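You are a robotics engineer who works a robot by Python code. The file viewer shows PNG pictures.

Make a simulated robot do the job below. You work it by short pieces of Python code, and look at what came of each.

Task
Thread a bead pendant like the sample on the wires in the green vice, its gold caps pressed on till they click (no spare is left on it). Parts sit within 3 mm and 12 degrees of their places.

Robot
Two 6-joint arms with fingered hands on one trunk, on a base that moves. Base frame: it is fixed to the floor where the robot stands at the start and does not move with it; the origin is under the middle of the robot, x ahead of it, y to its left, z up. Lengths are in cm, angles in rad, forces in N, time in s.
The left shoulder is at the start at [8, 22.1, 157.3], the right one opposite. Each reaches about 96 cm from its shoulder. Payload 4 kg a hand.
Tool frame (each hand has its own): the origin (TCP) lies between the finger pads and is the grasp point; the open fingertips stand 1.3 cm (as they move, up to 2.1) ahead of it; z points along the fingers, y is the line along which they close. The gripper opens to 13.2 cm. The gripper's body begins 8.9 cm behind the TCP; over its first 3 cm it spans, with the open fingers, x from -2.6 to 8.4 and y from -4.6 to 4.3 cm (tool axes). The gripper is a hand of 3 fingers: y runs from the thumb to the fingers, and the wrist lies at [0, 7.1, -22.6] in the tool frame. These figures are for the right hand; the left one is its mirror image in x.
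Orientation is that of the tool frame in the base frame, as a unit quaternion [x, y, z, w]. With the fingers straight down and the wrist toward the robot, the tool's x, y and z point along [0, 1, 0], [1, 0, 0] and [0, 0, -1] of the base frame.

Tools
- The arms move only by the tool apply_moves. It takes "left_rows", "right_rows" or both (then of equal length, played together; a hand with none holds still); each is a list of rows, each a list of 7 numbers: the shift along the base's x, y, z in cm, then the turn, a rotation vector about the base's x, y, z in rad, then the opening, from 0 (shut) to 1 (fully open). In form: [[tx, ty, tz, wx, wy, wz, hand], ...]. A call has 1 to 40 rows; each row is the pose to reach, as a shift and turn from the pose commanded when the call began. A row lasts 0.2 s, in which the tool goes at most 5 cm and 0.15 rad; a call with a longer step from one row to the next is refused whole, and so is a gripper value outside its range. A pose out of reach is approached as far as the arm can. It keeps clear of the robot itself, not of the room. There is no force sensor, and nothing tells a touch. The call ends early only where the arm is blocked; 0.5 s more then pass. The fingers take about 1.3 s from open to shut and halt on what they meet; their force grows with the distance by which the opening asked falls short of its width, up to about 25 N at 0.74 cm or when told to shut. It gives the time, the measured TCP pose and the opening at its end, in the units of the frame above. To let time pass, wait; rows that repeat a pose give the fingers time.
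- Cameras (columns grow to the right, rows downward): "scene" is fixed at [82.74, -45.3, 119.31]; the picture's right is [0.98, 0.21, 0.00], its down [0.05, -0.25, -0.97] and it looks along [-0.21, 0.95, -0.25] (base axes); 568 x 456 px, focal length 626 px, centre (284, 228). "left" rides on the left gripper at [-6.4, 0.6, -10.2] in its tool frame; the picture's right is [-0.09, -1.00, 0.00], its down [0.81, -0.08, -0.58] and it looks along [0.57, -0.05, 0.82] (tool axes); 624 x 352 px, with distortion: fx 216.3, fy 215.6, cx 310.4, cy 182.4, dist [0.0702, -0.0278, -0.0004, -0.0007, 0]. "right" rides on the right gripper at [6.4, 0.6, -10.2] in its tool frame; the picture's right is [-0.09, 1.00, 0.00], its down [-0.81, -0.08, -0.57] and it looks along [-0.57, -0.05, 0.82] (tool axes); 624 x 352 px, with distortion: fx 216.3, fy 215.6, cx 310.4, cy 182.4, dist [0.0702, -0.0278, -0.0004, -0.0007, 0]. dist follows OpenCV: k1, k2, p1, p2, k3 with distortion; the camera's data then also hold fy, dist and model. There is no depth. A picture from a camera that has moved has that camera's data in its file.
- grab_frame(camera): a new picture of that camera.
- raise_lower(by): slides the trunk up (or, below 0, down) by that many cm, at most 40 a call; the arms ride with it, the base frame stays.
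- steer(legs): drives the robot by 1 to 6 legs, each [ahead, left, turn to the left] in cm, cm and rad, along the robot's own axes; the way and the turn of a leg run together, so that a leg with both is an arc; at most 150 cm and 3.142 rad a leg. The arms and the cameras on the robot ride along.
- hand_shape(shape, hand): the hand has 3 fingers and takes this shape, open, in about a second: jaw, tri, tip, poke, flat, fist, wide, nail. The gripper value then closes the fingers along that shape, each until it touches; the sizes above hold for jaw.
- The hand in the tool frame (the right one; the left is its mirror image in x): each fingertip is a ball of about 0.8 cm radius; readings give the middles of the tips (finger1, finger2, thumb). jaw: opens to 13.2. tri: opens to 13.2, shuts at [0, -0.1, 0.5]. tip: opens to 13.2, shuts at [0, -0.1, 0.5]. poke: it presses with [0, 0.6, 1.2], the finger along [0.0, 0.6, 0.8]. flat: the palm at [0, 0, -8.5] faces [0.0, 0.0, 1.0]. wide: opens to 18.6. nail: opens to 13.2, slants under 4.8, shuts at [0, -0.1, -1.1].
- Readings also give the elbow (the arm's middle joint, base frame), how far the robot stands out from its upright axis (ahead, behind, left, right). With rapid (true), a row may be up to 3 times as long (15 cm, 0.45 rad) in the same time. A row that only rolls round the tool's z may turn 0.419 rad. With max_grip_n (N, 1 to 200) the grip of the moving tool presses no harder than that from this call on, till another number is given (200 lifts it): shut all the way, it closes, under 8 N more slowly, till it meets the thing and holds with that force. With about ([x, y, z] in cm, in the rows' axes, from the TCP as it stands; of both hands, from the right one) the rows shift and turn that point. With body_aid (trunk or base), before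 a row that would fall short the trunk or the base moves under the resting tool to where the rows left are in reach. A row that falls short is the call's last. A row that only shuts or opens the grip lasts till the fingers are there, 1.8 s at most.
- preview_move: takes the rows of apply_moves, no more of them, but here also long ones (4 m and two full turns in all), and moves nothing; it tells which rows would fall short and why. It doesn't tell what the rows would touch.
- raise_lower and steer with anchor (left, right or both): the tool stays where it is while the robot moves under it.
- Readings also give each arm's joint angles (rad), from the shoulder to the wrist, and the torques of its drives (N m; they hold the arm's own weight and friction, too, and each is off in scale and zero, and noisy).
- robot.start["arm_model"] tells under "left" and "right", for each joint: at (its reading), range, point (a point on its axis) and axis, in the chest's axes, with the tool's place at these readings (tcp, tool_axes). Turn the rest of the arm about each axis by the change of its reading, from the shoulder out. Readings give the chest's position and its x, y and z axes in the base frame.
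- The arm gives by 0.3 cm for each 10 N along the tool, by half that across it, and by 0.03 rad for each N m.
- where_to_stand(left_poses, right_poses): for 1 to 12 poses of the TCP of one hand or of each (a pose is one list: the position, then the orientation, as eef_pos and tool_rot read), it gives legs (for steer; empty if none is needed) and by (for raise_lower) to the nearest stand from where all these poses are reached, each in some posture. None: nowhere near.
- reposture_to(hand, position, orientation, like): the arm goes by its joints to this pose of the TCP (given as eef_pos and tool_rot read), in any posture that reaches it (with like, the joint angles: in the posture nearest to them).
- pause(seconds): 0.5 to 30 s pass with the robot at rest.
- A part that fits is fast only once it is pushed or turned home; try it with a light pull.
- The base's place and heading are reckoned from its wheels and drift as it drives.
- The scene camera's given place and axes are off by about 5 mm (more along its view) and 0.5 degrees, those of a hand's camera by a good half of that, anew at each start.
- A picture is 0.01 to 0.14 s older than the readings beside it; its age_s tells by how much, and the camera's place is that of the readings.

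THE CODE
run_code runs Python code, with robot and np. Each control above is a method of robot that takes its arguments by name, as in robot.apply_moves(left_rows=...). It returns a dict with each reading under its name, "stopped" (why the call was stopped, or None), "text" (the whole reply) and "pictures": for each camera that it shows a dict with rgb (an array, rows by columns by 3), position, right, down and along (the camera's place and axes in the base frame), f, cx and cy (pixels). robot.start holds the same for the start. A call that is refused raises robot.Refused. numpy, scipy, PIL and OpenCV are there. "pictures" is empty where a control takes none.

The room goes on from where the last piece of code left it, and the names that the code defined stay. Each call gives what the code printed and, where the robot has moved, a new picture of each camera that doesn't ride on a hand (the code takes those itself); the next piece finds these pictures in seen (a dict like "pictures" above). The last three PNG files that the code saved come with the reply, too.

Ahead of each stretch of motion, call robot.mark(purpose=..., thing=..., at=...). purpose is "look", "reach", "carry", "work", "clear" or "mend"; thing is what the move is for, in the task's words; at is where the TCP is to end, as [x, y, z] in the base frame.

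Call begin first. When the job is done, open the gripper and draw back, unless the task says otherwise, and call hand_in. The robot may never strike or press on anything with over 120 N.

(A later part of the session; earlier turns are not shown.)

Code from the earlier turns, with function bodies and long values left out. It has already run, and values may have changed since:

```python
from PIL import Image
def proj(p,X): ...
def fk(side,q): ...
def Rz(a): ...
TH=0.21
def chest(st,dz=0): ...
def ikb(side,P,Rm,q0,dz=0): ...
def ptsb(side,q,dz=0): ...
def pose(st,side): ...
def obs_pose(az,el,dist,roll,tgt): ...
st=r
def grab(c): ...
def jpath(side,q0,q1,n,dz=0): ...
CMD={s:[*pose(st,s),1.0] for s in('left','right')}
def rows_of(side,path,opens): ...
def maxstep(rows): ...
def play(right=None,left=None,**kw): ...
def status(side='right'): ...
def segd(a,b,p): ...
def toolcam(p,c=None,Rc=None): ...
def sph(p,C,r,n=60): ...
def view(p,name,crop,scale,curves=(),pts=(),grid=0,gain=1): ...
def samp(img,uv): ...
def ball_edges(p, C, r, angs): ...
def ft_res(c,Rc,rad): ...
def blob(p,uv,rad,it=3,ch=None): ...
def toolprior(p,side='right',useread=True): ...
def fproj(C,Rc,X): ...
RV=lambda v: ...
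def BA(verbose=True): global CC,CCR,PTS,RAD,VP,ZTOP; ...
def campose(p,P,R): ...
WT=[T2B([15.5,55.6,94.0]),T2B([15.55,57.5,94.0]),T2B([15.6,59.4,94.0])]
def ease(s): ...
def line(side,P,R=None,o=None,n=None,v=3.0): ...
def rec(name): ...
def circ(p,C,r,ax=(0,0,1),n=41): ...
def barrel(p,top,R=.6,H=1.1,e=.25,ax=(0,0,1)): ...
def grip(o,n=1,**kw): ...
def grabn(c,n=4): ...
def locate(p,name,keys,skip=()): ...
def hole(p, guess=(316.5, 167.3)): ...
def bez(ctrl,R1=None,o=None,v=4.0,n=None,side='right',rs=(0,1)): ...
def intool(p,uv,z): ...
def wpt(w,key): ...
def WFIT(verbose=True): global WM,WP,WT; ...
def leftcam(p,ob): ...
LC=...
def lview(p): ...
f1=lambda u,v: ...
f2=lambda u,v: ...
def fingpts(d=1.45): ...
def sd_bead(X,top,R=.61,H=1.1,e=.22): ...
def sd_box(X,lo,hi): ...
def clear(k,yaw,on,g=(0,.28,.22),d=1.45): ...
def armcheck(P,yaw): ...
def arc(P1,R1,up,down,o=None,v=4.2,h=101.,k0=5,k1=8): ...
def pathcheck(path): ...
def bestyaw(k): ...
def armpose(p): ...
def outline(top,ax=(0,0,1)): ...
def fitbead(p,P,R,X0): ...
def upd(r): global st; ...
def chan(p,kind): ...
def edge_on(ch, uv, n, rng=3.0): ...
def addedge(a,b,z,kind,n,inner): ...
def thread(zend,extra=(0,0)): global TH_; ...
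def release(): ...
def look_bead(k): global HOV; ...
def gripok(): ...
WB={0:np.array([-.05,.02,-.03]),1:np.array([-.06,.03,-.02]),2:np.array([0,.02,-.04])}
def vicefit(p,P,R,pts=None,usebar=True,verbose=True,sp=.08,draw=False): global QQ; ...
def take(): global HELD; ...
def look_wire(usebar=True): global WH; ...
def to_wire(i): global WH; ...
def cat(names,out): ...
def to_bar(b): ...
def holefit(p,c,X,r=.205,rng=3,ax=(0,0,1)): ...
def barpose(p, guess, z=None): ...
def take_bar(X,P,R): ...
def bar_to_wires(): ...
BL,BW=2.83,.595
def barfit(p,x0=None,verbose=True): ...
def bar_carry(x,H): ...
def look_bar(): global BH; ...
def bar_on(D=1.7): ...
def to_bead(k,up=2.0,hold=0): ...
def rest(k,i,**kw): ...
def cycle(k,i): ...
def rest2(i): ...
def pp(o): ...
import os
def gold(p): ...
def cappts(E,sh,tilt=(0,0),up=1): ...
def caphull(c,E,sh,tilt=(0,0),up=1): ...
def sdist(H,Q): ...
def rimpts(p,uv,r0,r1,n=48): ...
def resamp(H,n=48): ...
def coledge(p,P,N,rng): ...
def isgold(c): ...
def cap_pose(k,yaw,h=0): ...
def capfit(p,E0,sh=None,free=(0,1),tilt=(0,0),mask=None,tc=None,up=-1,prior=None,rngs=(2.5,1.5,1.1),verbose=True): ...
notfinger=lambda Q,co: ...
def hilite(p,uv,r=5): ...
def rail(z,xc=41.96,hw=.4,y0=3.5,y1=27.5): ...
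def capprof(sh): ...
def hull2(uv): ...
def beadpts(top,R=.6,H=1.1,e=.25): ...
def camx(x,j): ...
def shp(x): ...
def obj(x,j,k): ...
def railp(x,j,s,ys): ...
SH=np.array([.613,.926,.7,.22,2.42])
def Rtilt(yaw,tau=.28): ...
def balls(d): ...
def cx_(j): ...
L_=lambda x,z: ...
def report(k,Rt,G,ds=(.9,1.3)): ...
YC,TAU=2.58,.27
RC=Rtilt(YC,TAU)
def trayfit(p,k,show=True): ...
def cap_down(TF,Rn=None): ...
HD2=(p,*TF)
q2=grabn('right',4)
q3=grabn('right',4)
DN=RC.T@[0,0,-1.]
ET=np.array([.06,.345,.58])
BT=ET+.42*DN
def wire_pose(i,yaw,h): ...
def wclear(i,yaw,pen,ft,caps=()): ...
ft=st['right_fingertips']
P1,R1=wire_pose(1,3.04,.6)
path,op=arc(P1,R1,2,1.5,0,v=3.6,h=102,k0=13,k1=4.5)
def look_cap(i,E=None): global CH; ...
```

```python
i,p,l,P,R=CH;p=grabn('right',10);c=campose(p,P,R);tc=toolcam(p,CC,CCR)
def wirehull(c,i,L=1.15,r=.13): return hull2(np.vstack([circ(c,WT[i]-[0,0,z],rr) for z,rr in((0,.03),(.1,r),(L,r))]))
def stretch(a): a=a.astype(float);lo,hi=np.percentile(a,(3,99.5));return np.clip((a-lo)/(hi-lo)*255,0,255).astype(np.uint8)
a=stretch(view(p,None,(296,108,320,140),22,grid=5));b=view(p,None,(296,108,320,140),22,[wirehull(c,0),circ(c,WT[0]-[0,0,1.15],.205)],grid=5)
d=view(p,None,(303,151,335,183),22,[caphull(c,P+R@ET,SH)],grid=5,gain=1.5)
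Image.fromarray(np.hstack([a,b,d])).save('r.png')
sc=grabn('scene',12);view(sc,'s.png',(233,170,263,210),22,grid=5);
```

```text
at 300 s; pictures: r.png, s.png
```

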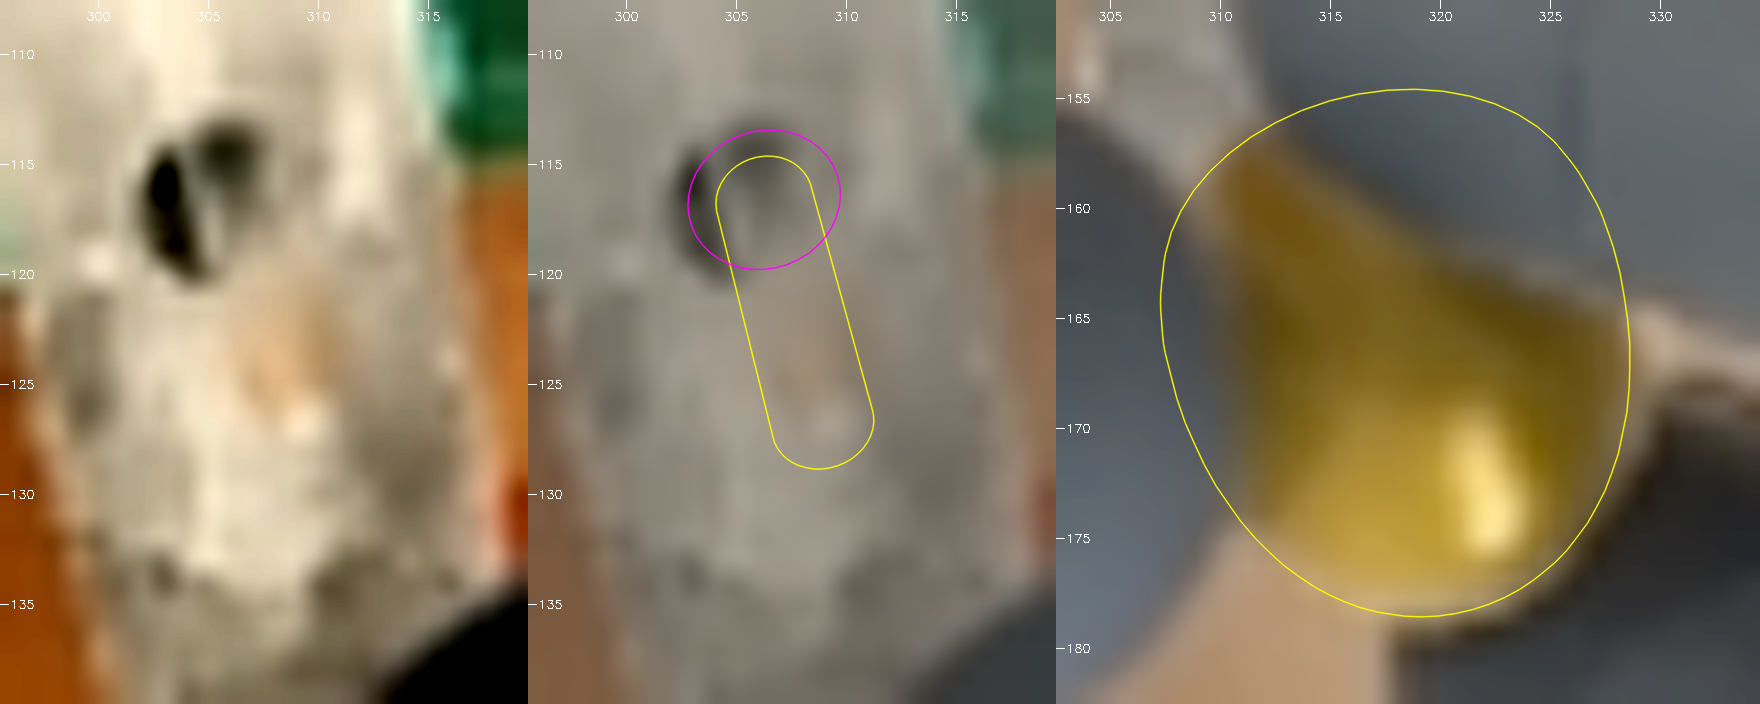

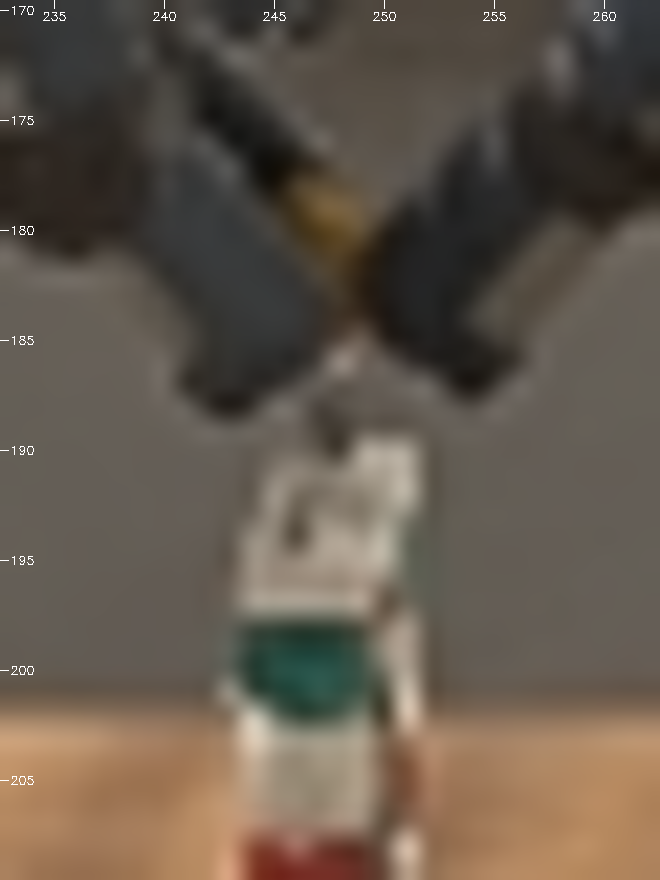

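```python
def capshift(p0,TF0,ps):
    Pn,Rn,En=TF0;c0=campose(p0,Pn,Rn);P_,N_=resamp(caphull(c0,En,SH),40);Q0,s0,_,_=coledge(p0,P_,N_,2);t0=((Q0-P_)*N_).sum(1);ts=[]
    for p in ps:
        Q,s_,ci,co=coledge(p,P_+[.7,-.8],N_,1.8);ts.append((((Q-P_)*N_).sum(1)-t0,s_,isgold(ci),co))
    for j in range(40): print(P_[j].round(1),N_[j].round(2),'t0 %.2f'%t0[j],*['| %.2f %.2f %d %s'%(t[j],s[j],g[j],'fing' if co[j,2]>co[j,0]*.9 else '    ') for t,s,g,co in ts])
capshift(HD2[0],HD2[1:],[q3,p])
Image.fromarray(np.hstack([view(z,None,(302,150,334,184),16,grid=5,gain=1.6) for z in(HD2[0],q3,p)])).save('r.png')
```

```text
[327.7 166.8] [ 1.   -0.05] t0 -0.40 | 2.94 0.06 1      | 1.44 0.25 0     
[327.7 168.6] [1.   0.07] t0 0.40 | -0.45 0.10 1      | 0.15 0.11 1     
[327.5 170.4] [0.98 0.17] t0 0.80 | 0.95 0.13 1      | 1.15 0.12 1     
[327.1 172.1] [0.95 0.3 ] t0 0.80 | 0.43 0.20 1      | 0.73 0.14 1     
[326.4 173.8] [0.9  0.44] t0 0.40 | 0.38 0.19 1      | 0.58 0.13 1     
[325.5 175.3] [0.82 0.58] t0 -2.00 | 0.31 0.25 1      | 0.31 0.17 1 fing
[324.3 176.7] [0.69 0.72] t0 -2.00 | 0.11 0.31 1      | 0.11 0.35 1 fing
[322.9 177.8] [0.54 0.84] t0 -1.60 | 1.80 0.22 1      | -0.50 0.37 1 fing
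[321.4 178.6] [0.36 0.93] t0 -0.50 | 0.61 0.30 1      | 0.71 0.32 1 fing
[319.6 179. ] [0.16 0.99] t0 -0.20 | -0.08 0.31 1      | -0.08 0.32 1 fing
[317.9 179.2] [-0.04  1.  ] t0 0.00 | -0.33 0.22 1      | -0.53 0.28 1     
[316.1 178.9] [-0.23  0.97] t0 -0.20 | -1.54 0.08 1      | -1.44 0.07 1     
[314.4 178.3] [-0.41  0.91] t0 0.00 | -1.72 0.06 1      | -2.02 0.06 1     
[312.8 177.4] [-0.56  0.83] t0 -0.10 | -1.75 0.08 1      | -1.75 0.07 1     
[311.5 176.3] [-0.68  0.74] t0 -0.10 | -1.06 0.11 1      | -1.26 0.09 1     
[310.2 175. ] [-0.77  0.64] t0 0.30 | -1.75 0.09 1      | -1.75 0.08 1     
[309.2 173.6] [-0.84  0.54] t0 0.40 | -2.32 0.06 1 fing | -2.92 0.06 1 fing
[308.3 172. ] [-0.89  0.45] t0 -0.10 | -2.49 0.06 1 fing | -2.69 0.06 1 fing
[307.6 170.4] [-0.93  0.36] t0 -0.50 | -2.24 0.06 1 fing | -2.24 0.05 0 fing
[307.  168.7] [-0.96  0.27] t0 0.10 | -2.79 0.06 1 fing | -2.79 0.04 0 fing
[306.6 167. ] [-0.99  0.16] t0 0.20 | -2.82 0.05 0 fing | -2.82 0.03 0 fing
[306.5 165.2] [-1.    0.01] t0 0.10 | -2.61 0.04 0 fing | -2.61 0.03 0 fing
[306.6 163.4] [-0.99 -0.14] t0 0.20 | -2.58 0.04 1 fing | -2.58 0.04 0 fing
[307.  161.7] [-0.94 -0.35] t0 0.40 | -1.48 0.04 1 fing | -1.58 0.06 1 fing
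[307.8 160.1] [-0.83 -0.56] t0 -0.10 | -1.63 0.06 1      | -1.13 0.07 1     
[309.  158.7] [-0.7  -0.71] t0 -0.30 | 0.88 0.07 1      | 0.38 0.20 1     
[310.3 157.6] [-0.58 -0.82] t0 -0.30 | 1.05 0.07 1      | 0.75 0.16 1     
[311.9 156.7] [-0.45 -0.89] t0 -0.20 | -1.20 0.02 0      | 0.30 0.07 0 fing
[313.5 156. ] [-0.32 -0.95] t0 -0.50 | -0.47 0.02 0 fing | 2.63 0.03 0 fing
[315.2 155.5] [-0.19 -0.98] t0 -0.20 | 1.05 0.03 0 fing | 1.15 0.03 0 fing
[317.  155.3] [-0.06 -1.  ] t0 -0.20 | -0.04 0.02 0 fing | 0.36 0.03 0 fing
[318.8 155.3] [ 0.09 -1.  ] t0 -0.20 | -0.74 0.02 0 fing | 1.16 0.03 0 fing
[320.6 155.6] [ 0.25 -0.97] t0 0.10 | -0.55 0.02 0 fing | 1.05 0.02 0 fing
[322.2 156.2] [ 0.44 -0.9 ] t0 0.10 | -0.87 0.02 0 fing | -0.87 0.02 0 fing
[323.7 157.2] [ 0.63 -0.78] t0 0.10 | -0.84 0.02 0 fing | -0.84 0.02 0 fing
[325.  158.5] [ 0.79 -0.62] t0 -0.10 | -0.46 0.03 0 fing | 2.34 0.04 0 fing
[325.9 160. ] [ 0.88 -0.48] t0 0.00 | -0.80 0.02 0 fing | 0.90 0.03 0 fing
[326.7 161.6] [ 0.94 -0.35] t0 -0.20 | -0.66 0.01 0 fing | 0.14 0.03 0 fing
[327.2 163.3] [ 0.97 -0.23] t0 -0.20 | -0.73 0.03 0 fing | 1.07 0.01 0 fing
[327.5 165. ] [ 0.99 -0.14] t0 -0.90 | 0.11 0.04 1 fing | 0.01 0.08 0 fing
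at 300 s; pictures: r.png
```

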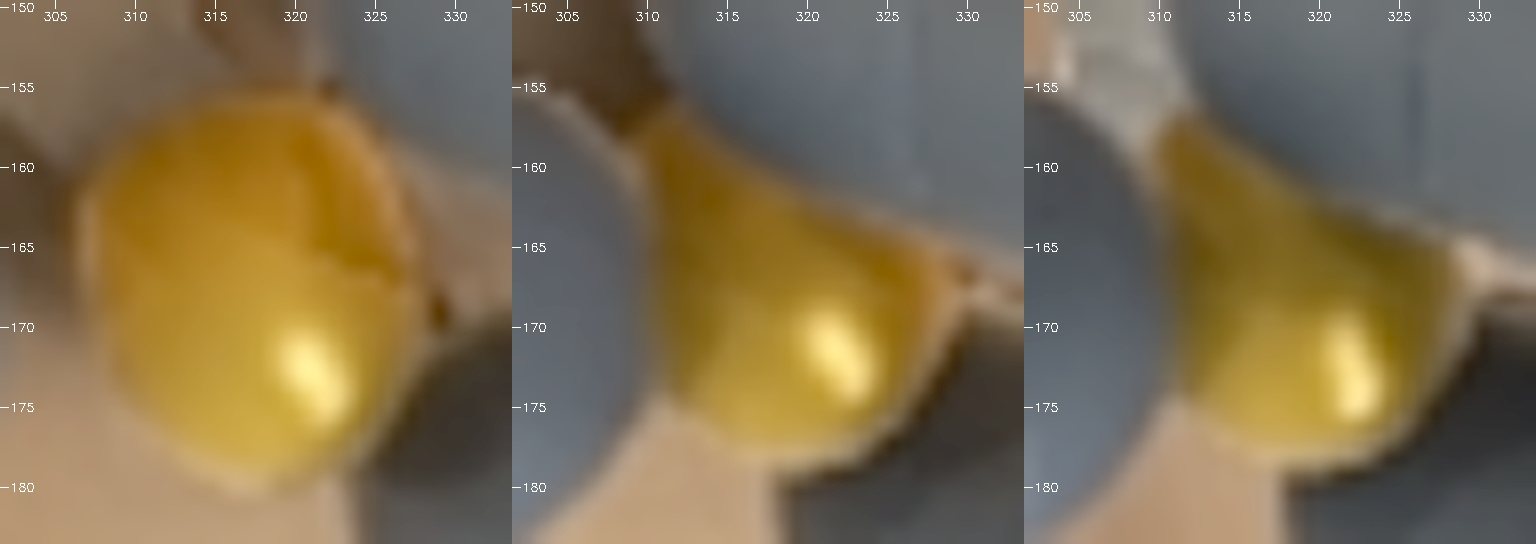

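```python
def cap_lower(lat,zs):
    P0,Rc,_=CMD['right'];dl=Rz(TH)@np.array([lat[0],lat[1],0.])
    play(right=([(P0+dl-[0,0,z],Rc) for z in zs],[0]*len(zs)))
def cap_check(i,ref):
    q=grabn('right',4);P,R=vicefit(q,*toolprior(q),usebar=False,verbose=False);Ew=P+R@ET
    print('hilite',hilite(ref,(322,173),4),hilite(q,(322,173),4),'tip - waist',Rz(-TH)@(WT[i]-Ew),'P-cmd',P-CMD['right'][0],st['right_fingertips'],'tq',ref['st']['right_joint torques'],st['right_joint torques'])
    Image.fromarray(np.hstack([view(z,None,(290,110,345,195),9,grid=10,gain=1.4) for z in(ref,q)]+[view(grabn('left',3),None,(305,120,365,205),9,grid=10)])).save('r.png');return q,P,R
REF=p
cap_lower((.02,.025),(.15,.45,.7,.88))
K1=cap_check(1,REF)
```

```text
hilite [322.208 173.463] [322.532 175.044] tip - waist [ 0.013  0.113 -0.168] P-cmd [ 0.008 -0.097  0.036] [[1.29, 0.67, 0.5], [-1.16, 0.93, 0.6], [-0.05, -0.93, 0.47]] tq [-1.38, 21.5, 0.38, 7.14, -0.36, 0.49, 0.04] [-1.18, 21.31, 0.39, 7.3, -0.16, 0.51, 0.06]
at 301 s; pictures: scene, r.png
```

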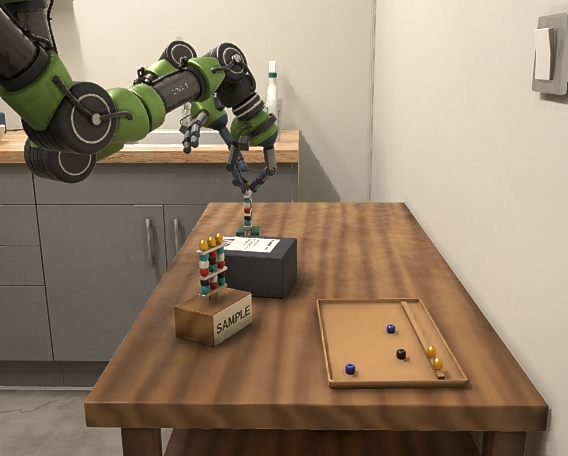

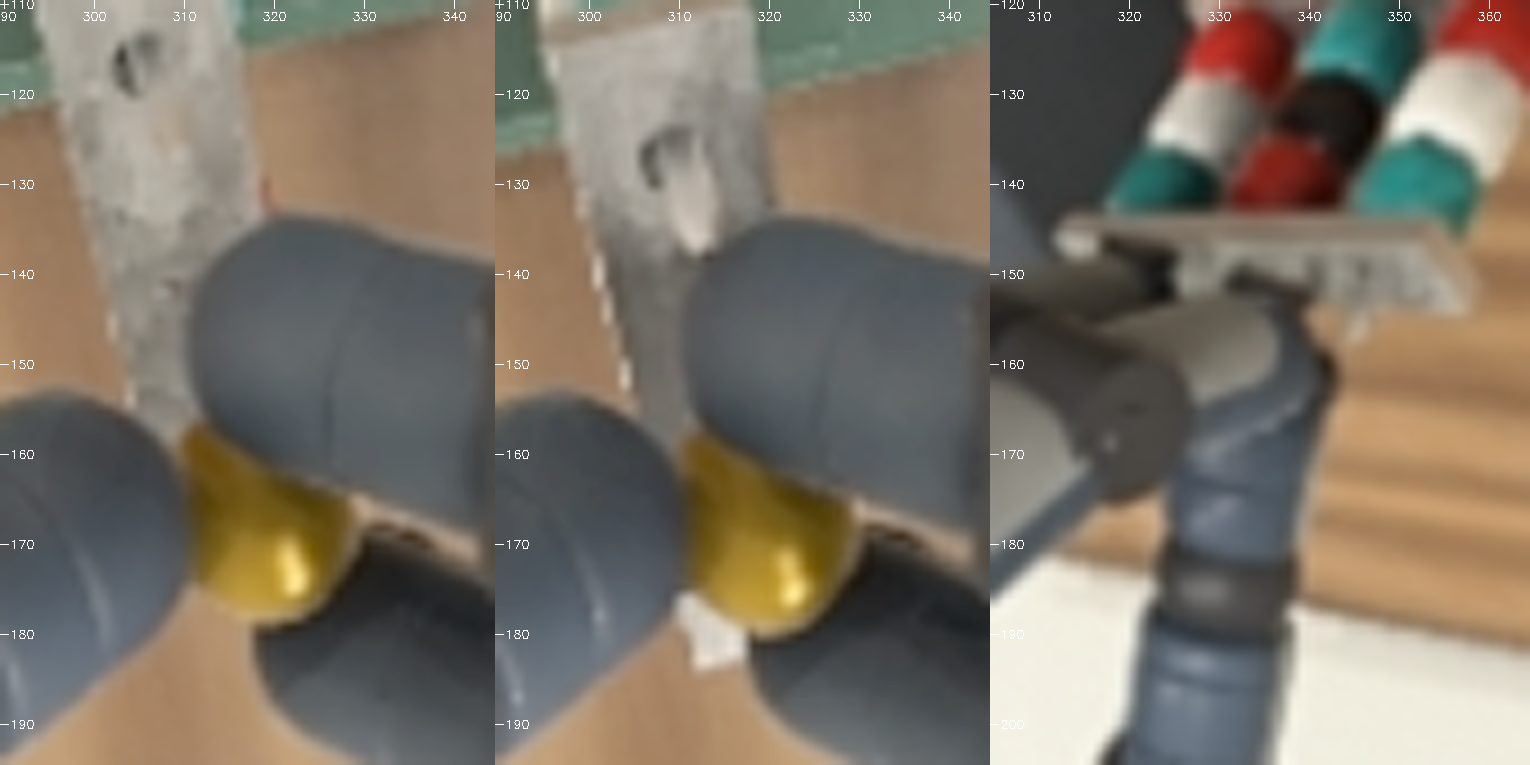

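```python
q,P,R=K1;q=grabn('right',10);P,R=vicefit(q,*toolprior(q),usebar=False);c=campose(q,P,R);print(toolprior(q)[0]-CMD['right'][0],toolprior(REF)[0]-(CMD['right'][0]-Rz(TH)@[.02,.025,-.88]))
a=view(q,None,(298,115,322,149),18,[wirehull(c,0),circ(c,WT[0]-[0,0,1.15],.205)],grid=5)
Image.fromarray(np.hstack([a]+[view(z,None,(302,150,334,184),18,[caphull(c,P+R@ET,SH)],grid=5,gain=1.6) for z in(REF,q)])).save('r.png')
sc2=grabn('scene',12);Image.fromarray(np.hstack([view(z,None,(233,170,263,210),20,grid=5,gain=1.4) for z in(sc,sc2)])).save('s.png')
```

```text
fit [-0.048 -0.019  0.05   0.001  0.001 -0.002] n 40 edge res {0: 0.26, 1: -0.25, 2: 0.01, 3: 0.2, 4: 0.1, 5: -0.0, 6: -0.1} []
[ 0.053 -0.076 -0.02 ] [-0.017  0.097 -0.004]
at 301 s; pictures: r.png, s.png
```

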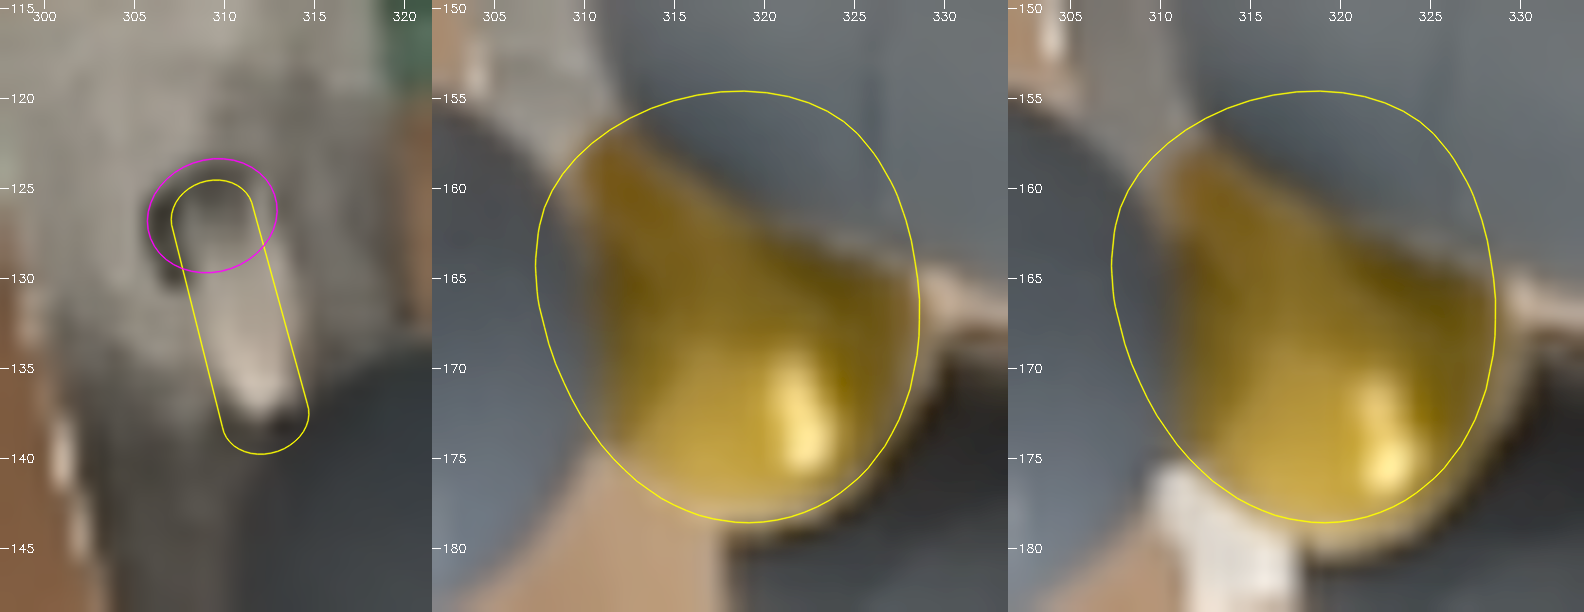

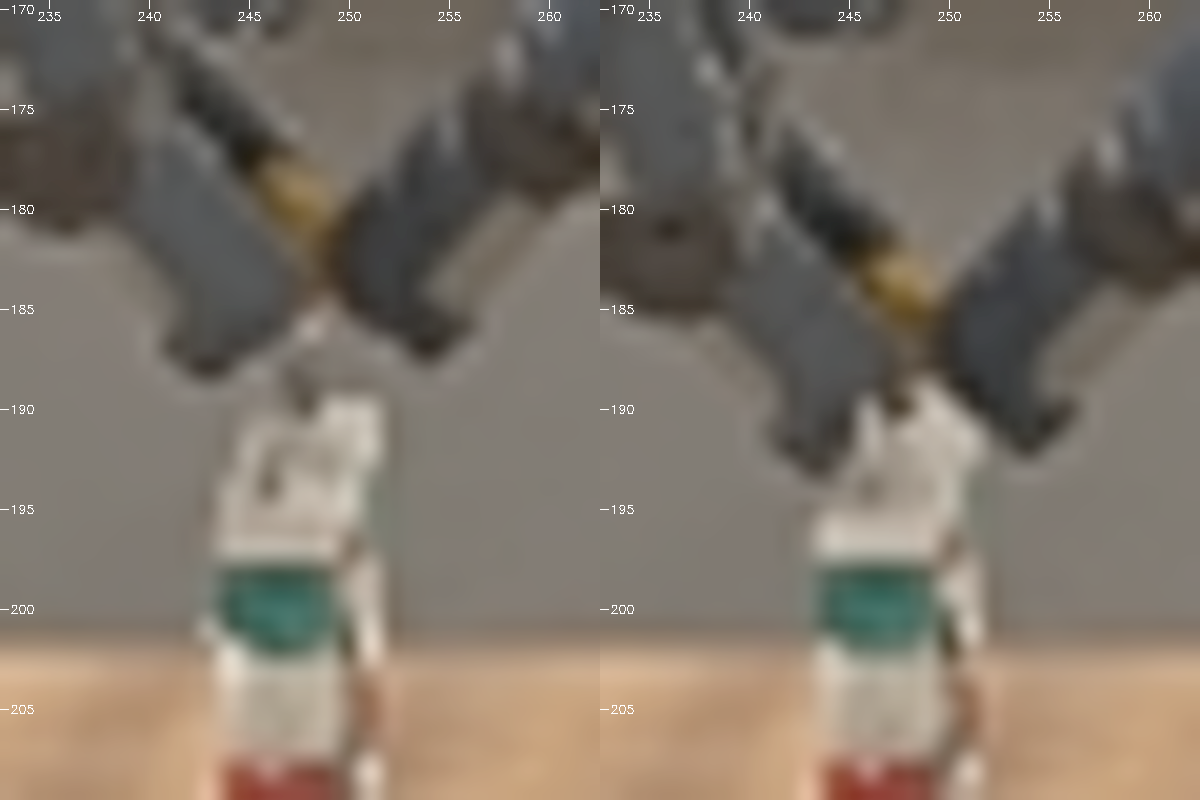

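```python
REF2=q;P0,Rc,_=CMD['right']
robot.mark(purpose='mend',thing='gold cap',at=list(map(float,P0+Rz(TH)@[0,.12,-.4])))
play(right=([(P0+Rz(TH)@[0,.04,.15],Rc),(P0+Rz(TH)@[-.01,.12,.17],Rc)],[0,0]))
K2=cap_check(1,REF2)
```

```text
hilite [322.541 175.058] [322.486 174.933] tip - waist [-0.002 -0.002 -0.4  ] P-cmd [ 0.033 -0.096  0.099] [[1.29, 0.67, 0.5], [-1.16, 0.93, 0.6], [-0.05, -0.93, 0.47]] tq [-1.18, 21.31, 0.39, 7.3, -0.16, 0.51, 0.06] [-1.89, 22.37, 0.37, 7.31, -0.17, 0.59, 0.13]
at 302 s; pictures: scene, r.png
```

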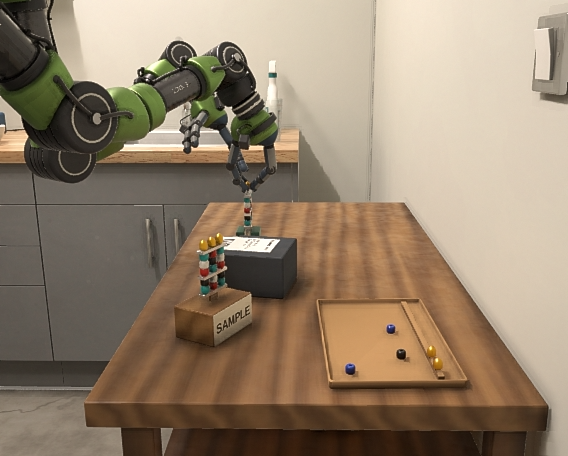

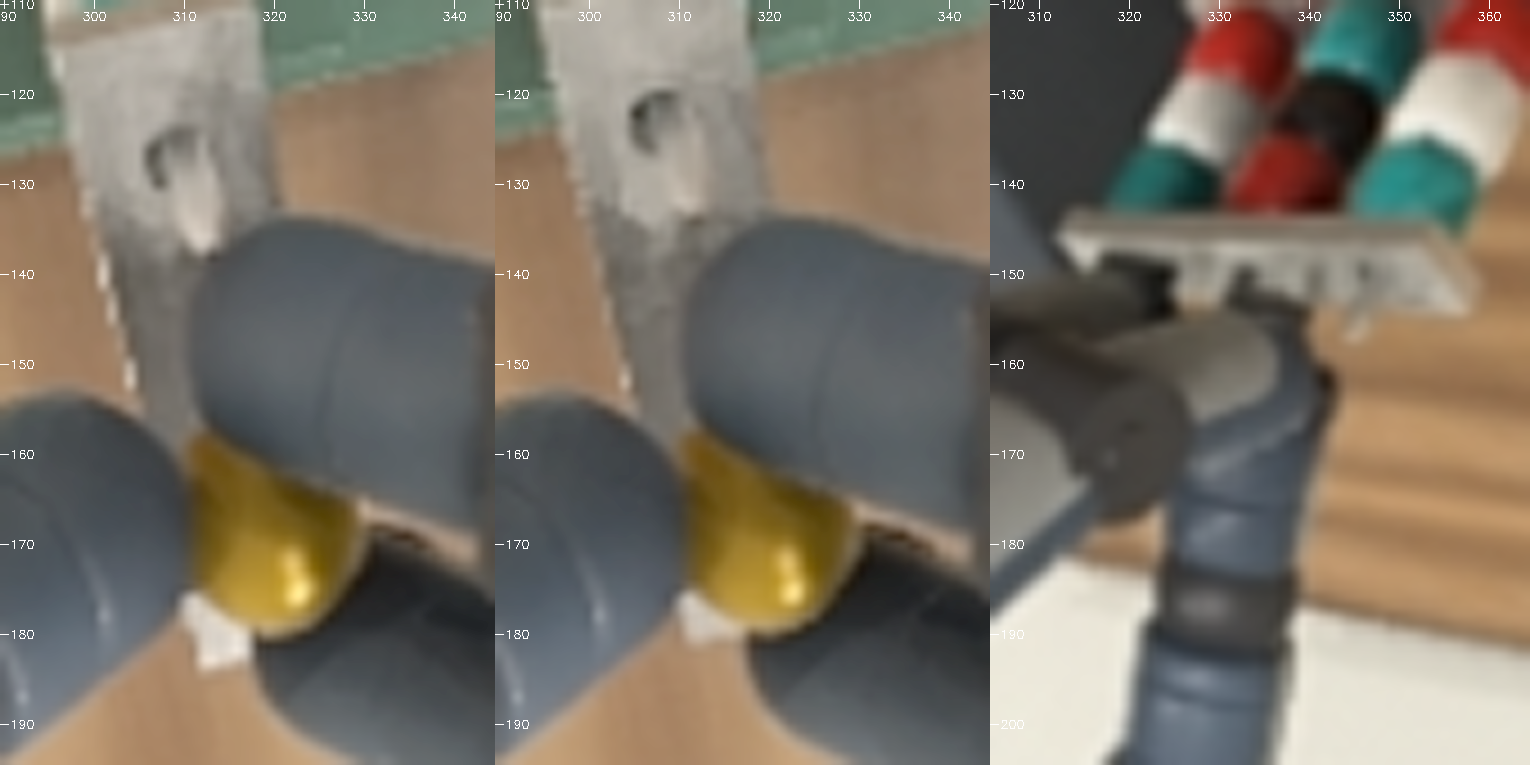

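```python
REF3=K2[0];cap_lower((0,.03),(.12,.26,.37))
K3=cap_check(1,REF3)
```

```text
hilite [322.486 174.933] [322.79 175.66] tip - waist [ 0.051 -0.007 -0.159] P-cmd [-0.014 -0.132  0.228] [[1.29, 0.67, 0.5], [-1.17, 0.85, 0.58], [-0.05, -0.93, 0.47]] tq [-1.89, 22.37, 0.37, 7.31, -0.17, 0.59, 0.13] [-2.55, 20.51, 0.39, 6.99, 0.28, 0.53, 0.16]
at 303 s; pictures: scene, r.png
```

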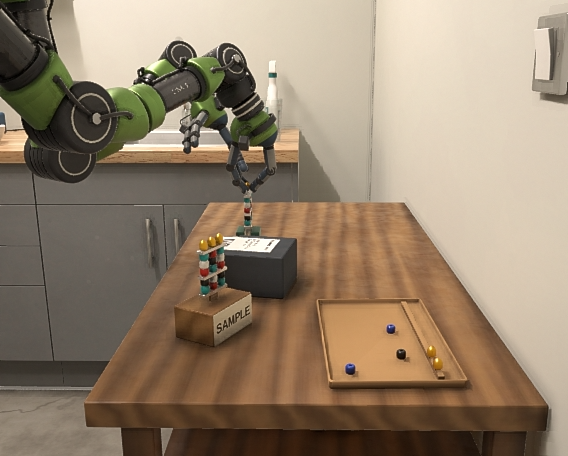

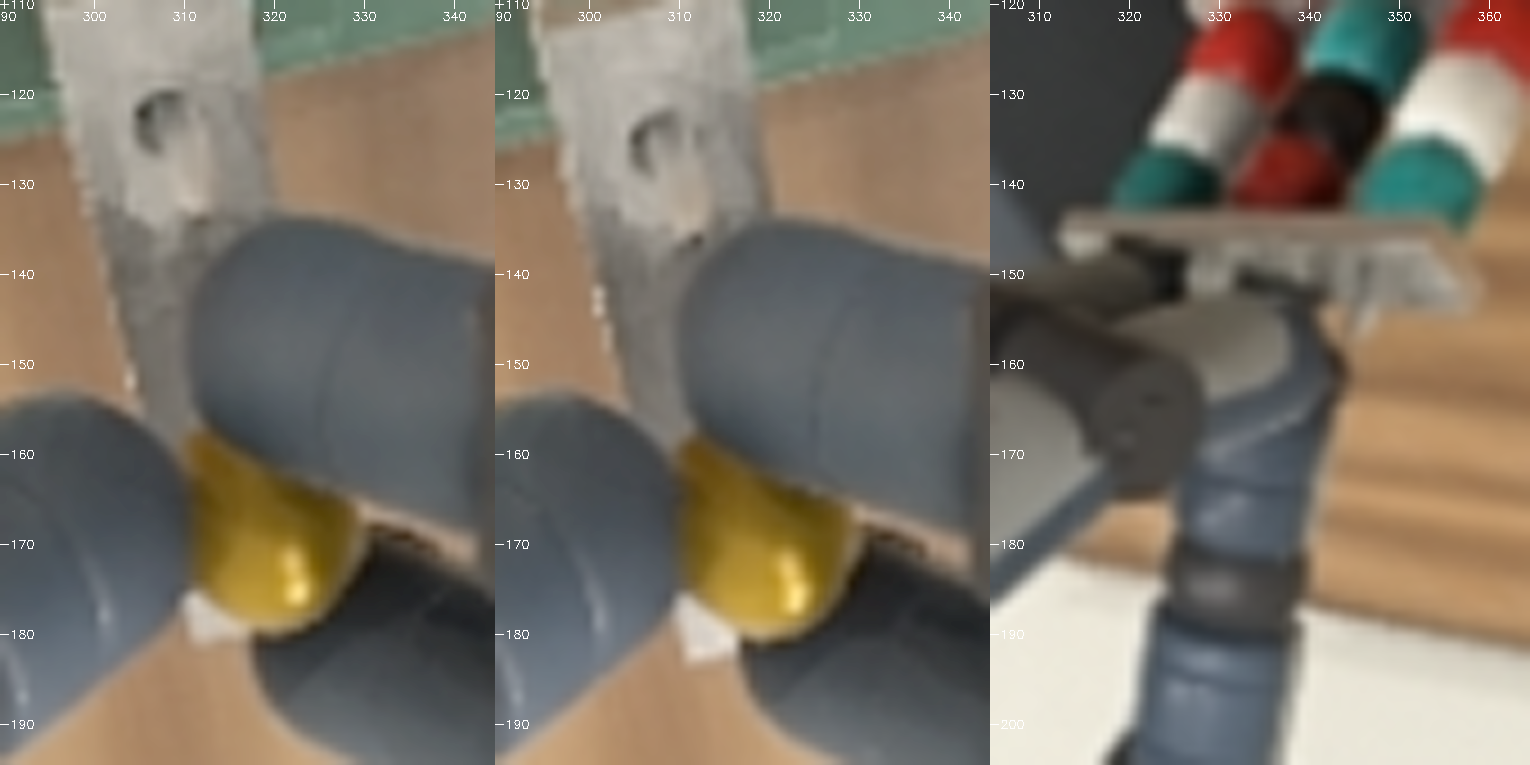

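```python
for z in(REF,K1[0],K2[0],K3[0]): print(z['st']['right_joint angles'],z['st']['right_joint torques'],z['st']['right_eef_pos'],z['st']['right_tool_rot'])
print([grab('right')['st']['right_joint torques'] for _ in range(3)])
```

```text
[-0.97, 0.632, 0.0, 1.257, -0.394, -1.428, -2.016] [-1.38, 21.5, 0.38, 7.14, -0.36, 0.49, 0.04] [49.43, 73.25, 95.54] [0.735, -0.664, -0.133, -0.028]
[-0.97, 0.625, 0.0, 1.241, -0.394, -1.408, -2.009] [-1.18, 21.31, 0.39, 7.3, -0.16, 0.51, 0.06] [49.51, 73.11, 94.63] [0.735, -0.664, -0.133, -0.028]
[-0.97, 0.628, 0.0, 1.239, -0.396, -1.41, -2.009] [-1.89, 22.37, 0.37, 7.31, -0.17, 0.59, 0.13] [49.43, 73.24, 94.88] [0.735, -0.664, -0.133, -0.028]
[-0.972, 0.628, 0.0, 1.234, -0.398, -1.405, -2.005] [-2.55, 20.51, 0.39, 6.99, 0.28, 0.53, 0.16] [49.45, 73.24, 94.65] [0.735, -0.664, -0.133, -0.028]
[[-2.55, 20.51, 0.39, 6.99, 0.28, 0.53, 0.16], [-2.55, 20.51, 0.39, 6.99, 0.28, 0.53, 0.16], [-2.55, 20.51, 0.39, 6.99, 0.28, 0.53, 0.16]]
at 303 s; pictures: none, as the robot has not moved
```

```python
def jacv(s):
    q=np.array(s['right_joint angles']);c,A=chest(s,0);return np.array([Rz(-TH)@A@(fk('right',q+h)[0]-fk('right',q-h)[0])/2e-4/100 for h in np.eye(7)*1e-4])
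def force(s,s0):
    # force of the room on the hand, table axes
    J=jacv(s);w=1/np.array([.6,.6,9,.25,.12,.12,.06]);d=np.array(s['right_joint torques'])-s0['right_joint torques']
    F=np.linalg.lstsq(-J*w[:,None],d*w,rcond=None)[0];return F,(d+J@F)
print(jacv(REF['st']))
for z in(K1[0],K2[0],K3[0]): print(*force(z['st'],REF['st']))
q,P,R=K3;q=grabn('right',10);c=campose(q,P,R)
Image.fromarray(np.hstack([view(z,None,(302,150,334,184),16,[caphull(c,P+R@ET,SH)],grid=5,gain=1.6) for z in(REF,REF2,q)])).save('r.png')
sc3=grabn('scene',12);Image.fromarray(np.hstack([view(z,None,(233,170,263,210),18,grid=5,gain=1.4) for z in(sc,sc2,sc3)])).save('s.png')
```

```text
[[ 0.534 -0.38   0.   ]
 [ 0.247  0.358  0.656]
 [ 0.     0.     0.   ]
 [ 0.088  0.128  0.403]
 [-0.193  0.137 -0.009]
 [ 0.123  0.173  0.063]
 [ 0.011  0.088  0.021]]
[ 0.495 -0.29  -0.204] [ 0.574 -0.305  0.01   0.084  0.067  0.017 -0.004]
[ 0.413 -0.859 -0.457] [ 0.037  0.361 -0.01  -0.092 -0.003 -0.028  0.01 ]
[ 1.805 -1.74   0.915] [ 0.456 -0.573  0.01   0.152  0.046  0.011  0.007]
at 303 s; pictures: r.png, s.png
```

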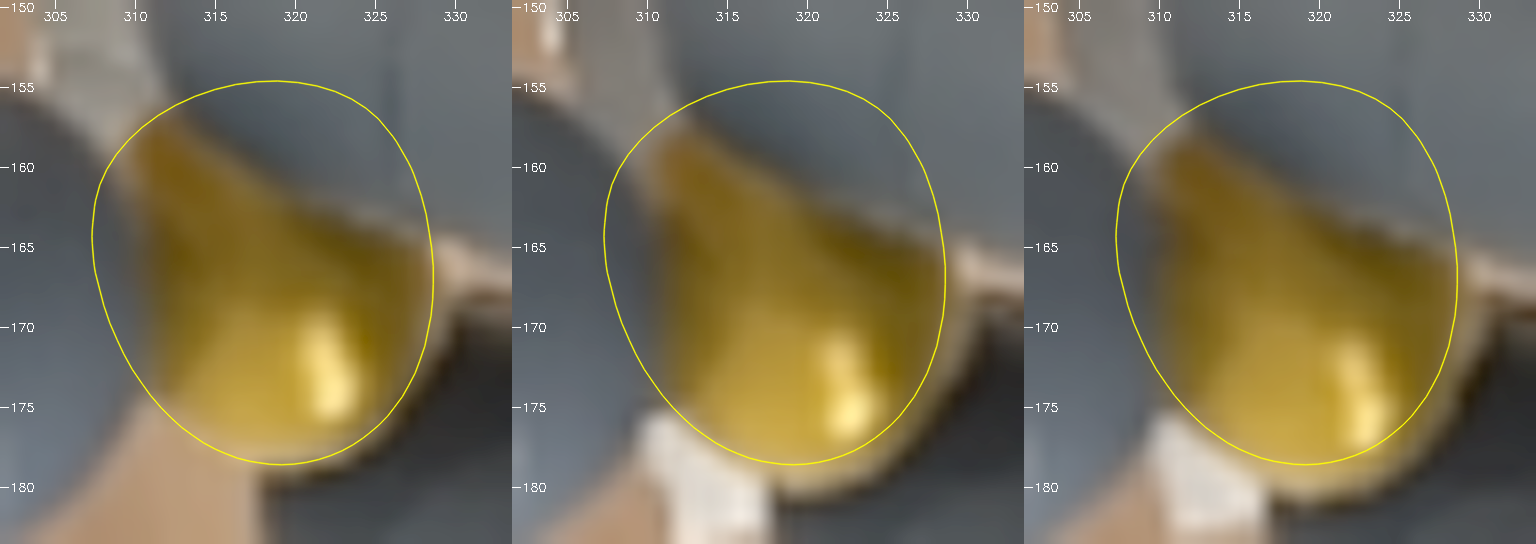

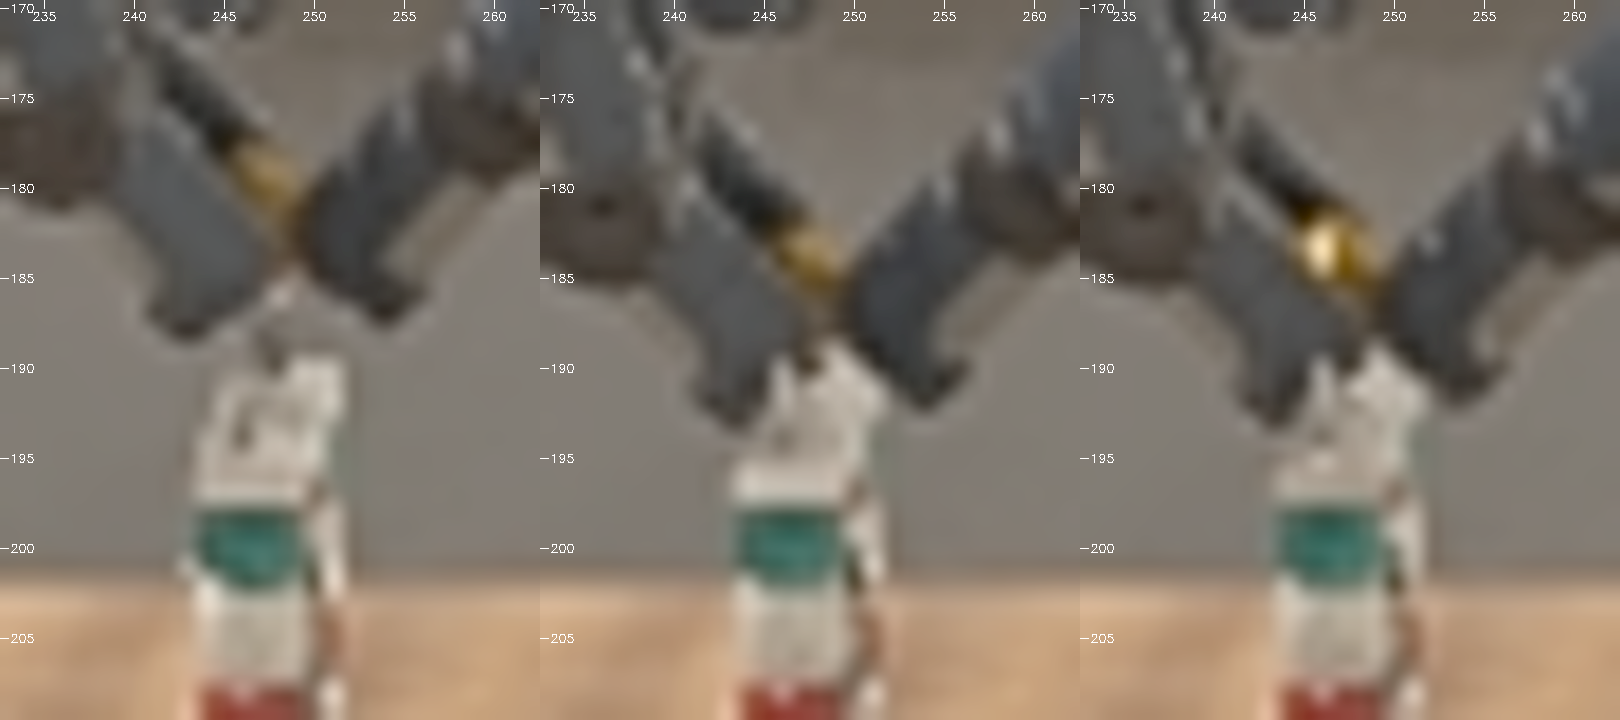

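```python
REF4=q;P0,Rc,_=CMD['right'];dl=Rz(TH)@[.08,-.14,0]
play(right=([(P0+dl*.5+[0,0,.22],Rc),(P0+dl+[0,0,.24],Rc),(P0+dl+[0,0,.1],Rc),(P0+dl,Rc)],[0]*4))
K4=cap_check(1,REF4);print(*force(st,REF['st']))
```

```text
hilite [322.801 175.654] [322.906 175.31 ] tip - waist [-0.027  0.008 -0.167] P-cmd [-0.041 -0.011  0.236] [[1.29, 0.67, 0.5], [-1.17, 0.85, 0.58], [-0.05, -0.93, 0.47]] tq [-2.55, 20.51, 0.39, 6.99, 0.28, 0.53, 0.16] [-1.26, 20.99, 0.38, 6.79, -0.14, 0.66, 0.16]
[-0.233 -1.488  1.511] [ 0.561 -0.123  0.     0.038  0.049 -0.024  0.019]
at 304 s; pictures: scene, r.png
```

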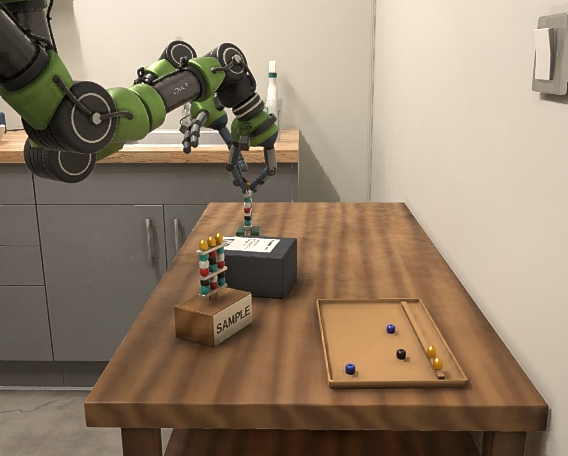

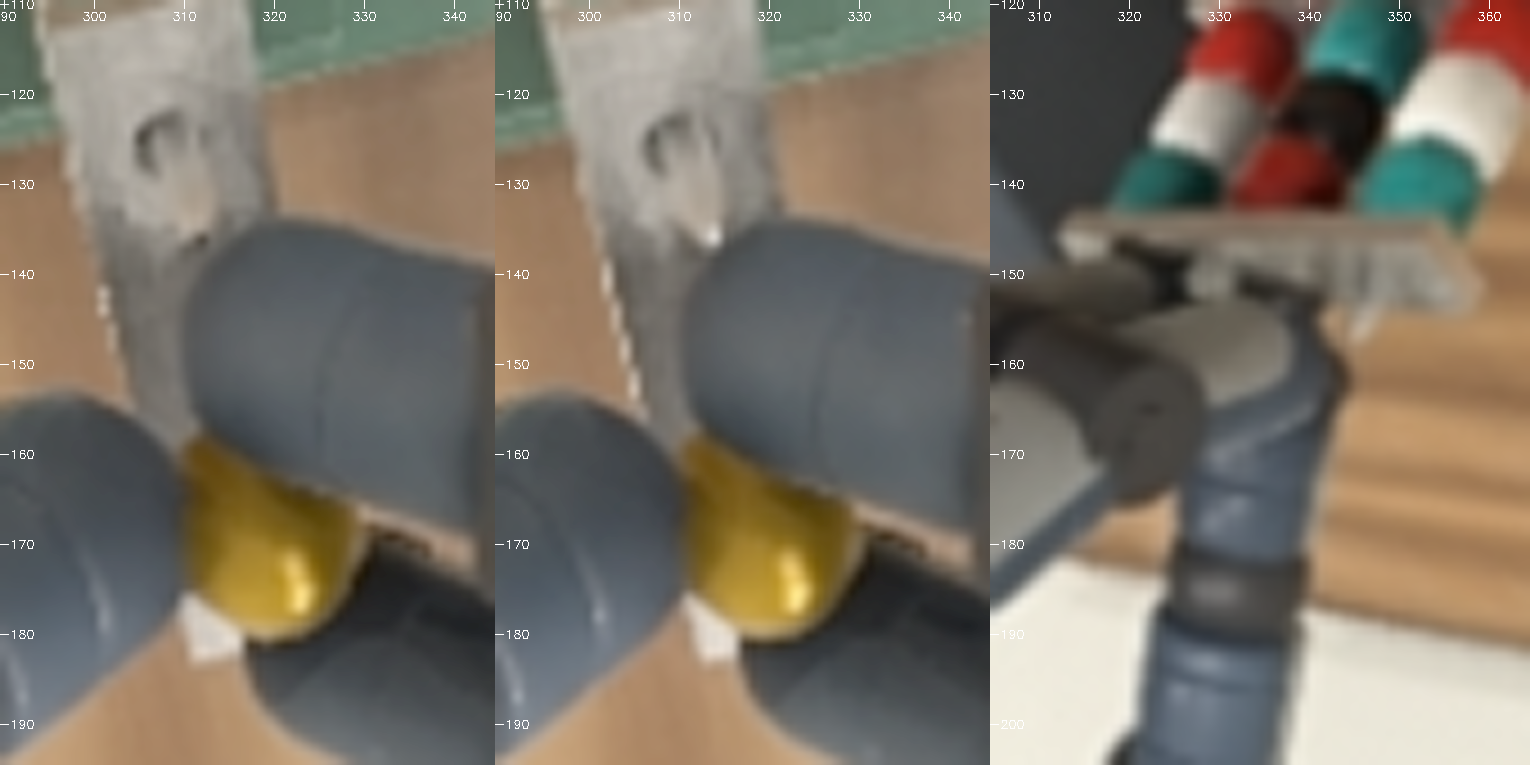

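```python
REF5=K4[0];P0,Rc,_=CMD['right'];dl=Rz(TH)@[.04,-.11,0]
play(right=([(P0+dl*.6+[0,0,.3],Rc),(P0+dl+[0,0,.36],Rc)],[0]*2))
K5=cap_check(1,REF5);print(*force(st,REF['st']),st['right_joint angles'])
```

```text
hilite [322.906 175.31 ] [322.921 174.792] tip - waist [-0.119  0.126 -0.369] P-cmd [ 0.012 -0.006  0.077] [[1.21, 0.75, 0.57], [-1.17, 0.85, 0.58], [-0.05, -0.93, 0.47]] tq [-1.26, 20.99, 0.38, 6.79, -0.14, 0.66, 0.16] [-0.66, 22.29, 0.28, 7.78, -0.29, 0.34, -0.04]
[ 0.823  1.159 -2.145] [ 0.716  0.016 -0.1    0.004  0.09   0.02  -0.015] [-0.967, 0.627, 0.0, 1.241, -0.394, -1.41, -2.012]
at 305 s; pictures: scene, r.png
```

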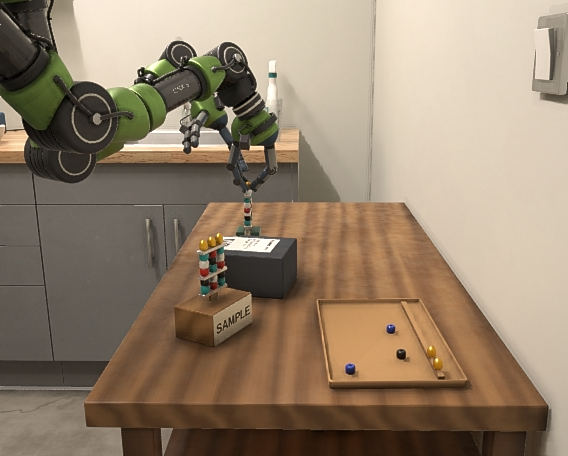

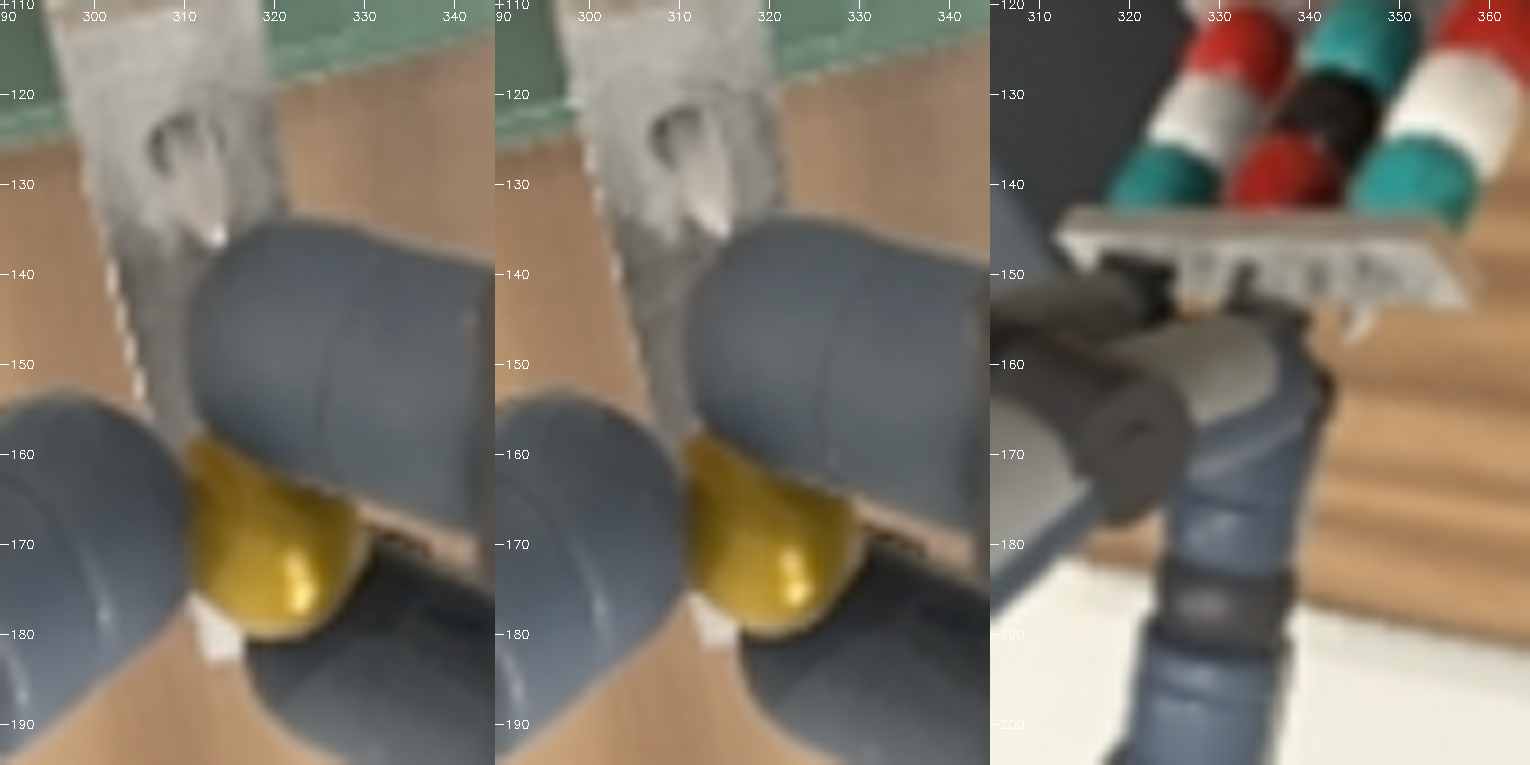

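```python
q=grabn('right',10);P,R=vicefit(q,*toolprior(q),usebar=False);c=campose(q,P,R);tc=toolcam(q,CC,CCR);ft=np.array(st['right_fingertips'])
def tsph(C,r): 
    d=np.array(C)-CC;D=np.linalg.norm(d);d/=D;a=np.cross(d,[0,1,0.]);a/=np.linalg.norm(a);b=np.cross(d,a);al=np.arcsin(r/D);t=np.linspace(0,2*np.pi,60)
    return fproj(CC,CCR,CC+D*(np.cos(al)*d+np.sin(al)*(np.outer(np.cos(t),a)+np.outer(np.sin(t),b))))
print('tips in tool',[R.T@(w-P) for w in WT],ft)
view(q,'r.png',(285,115,345,200),12,[tsph(f,.8) for f in ft]+[caphull(c,P+R@ET+[0,0,.11],SH)],pts=[proj(c,w) for w in WT],grid=5,gain=1.5)
p0=HD2[0];view(p0,'s.png',(285,115,345,200),12,[tsph(f,.8) for f in p0['st']['right_fingertips']],grid=5,gain=1.5);cat(['r.png','s.png'],'r.png');os.remove('s.png')
```

```text
fit [-0.002 -0.014  0.108  0.001  0.    -0.002] n 39 edge res {0: 0.24, 1: -0.23, 2: -0.02, 3: 0.29, 4: 0.2, 5: -0.1, 6: -0.09} []
tips in tool [array([1.884, 0.303, 0.502]), array([0.049, 0.427, 0.962]), array([-1.785,  0.552,  1.421])] [[ 1.21  0.75  0.57]
 [-1.17  0.85  0.58]
 [-0.05 -0.93  0.47]]
at 305 s; pictures: r.png
```

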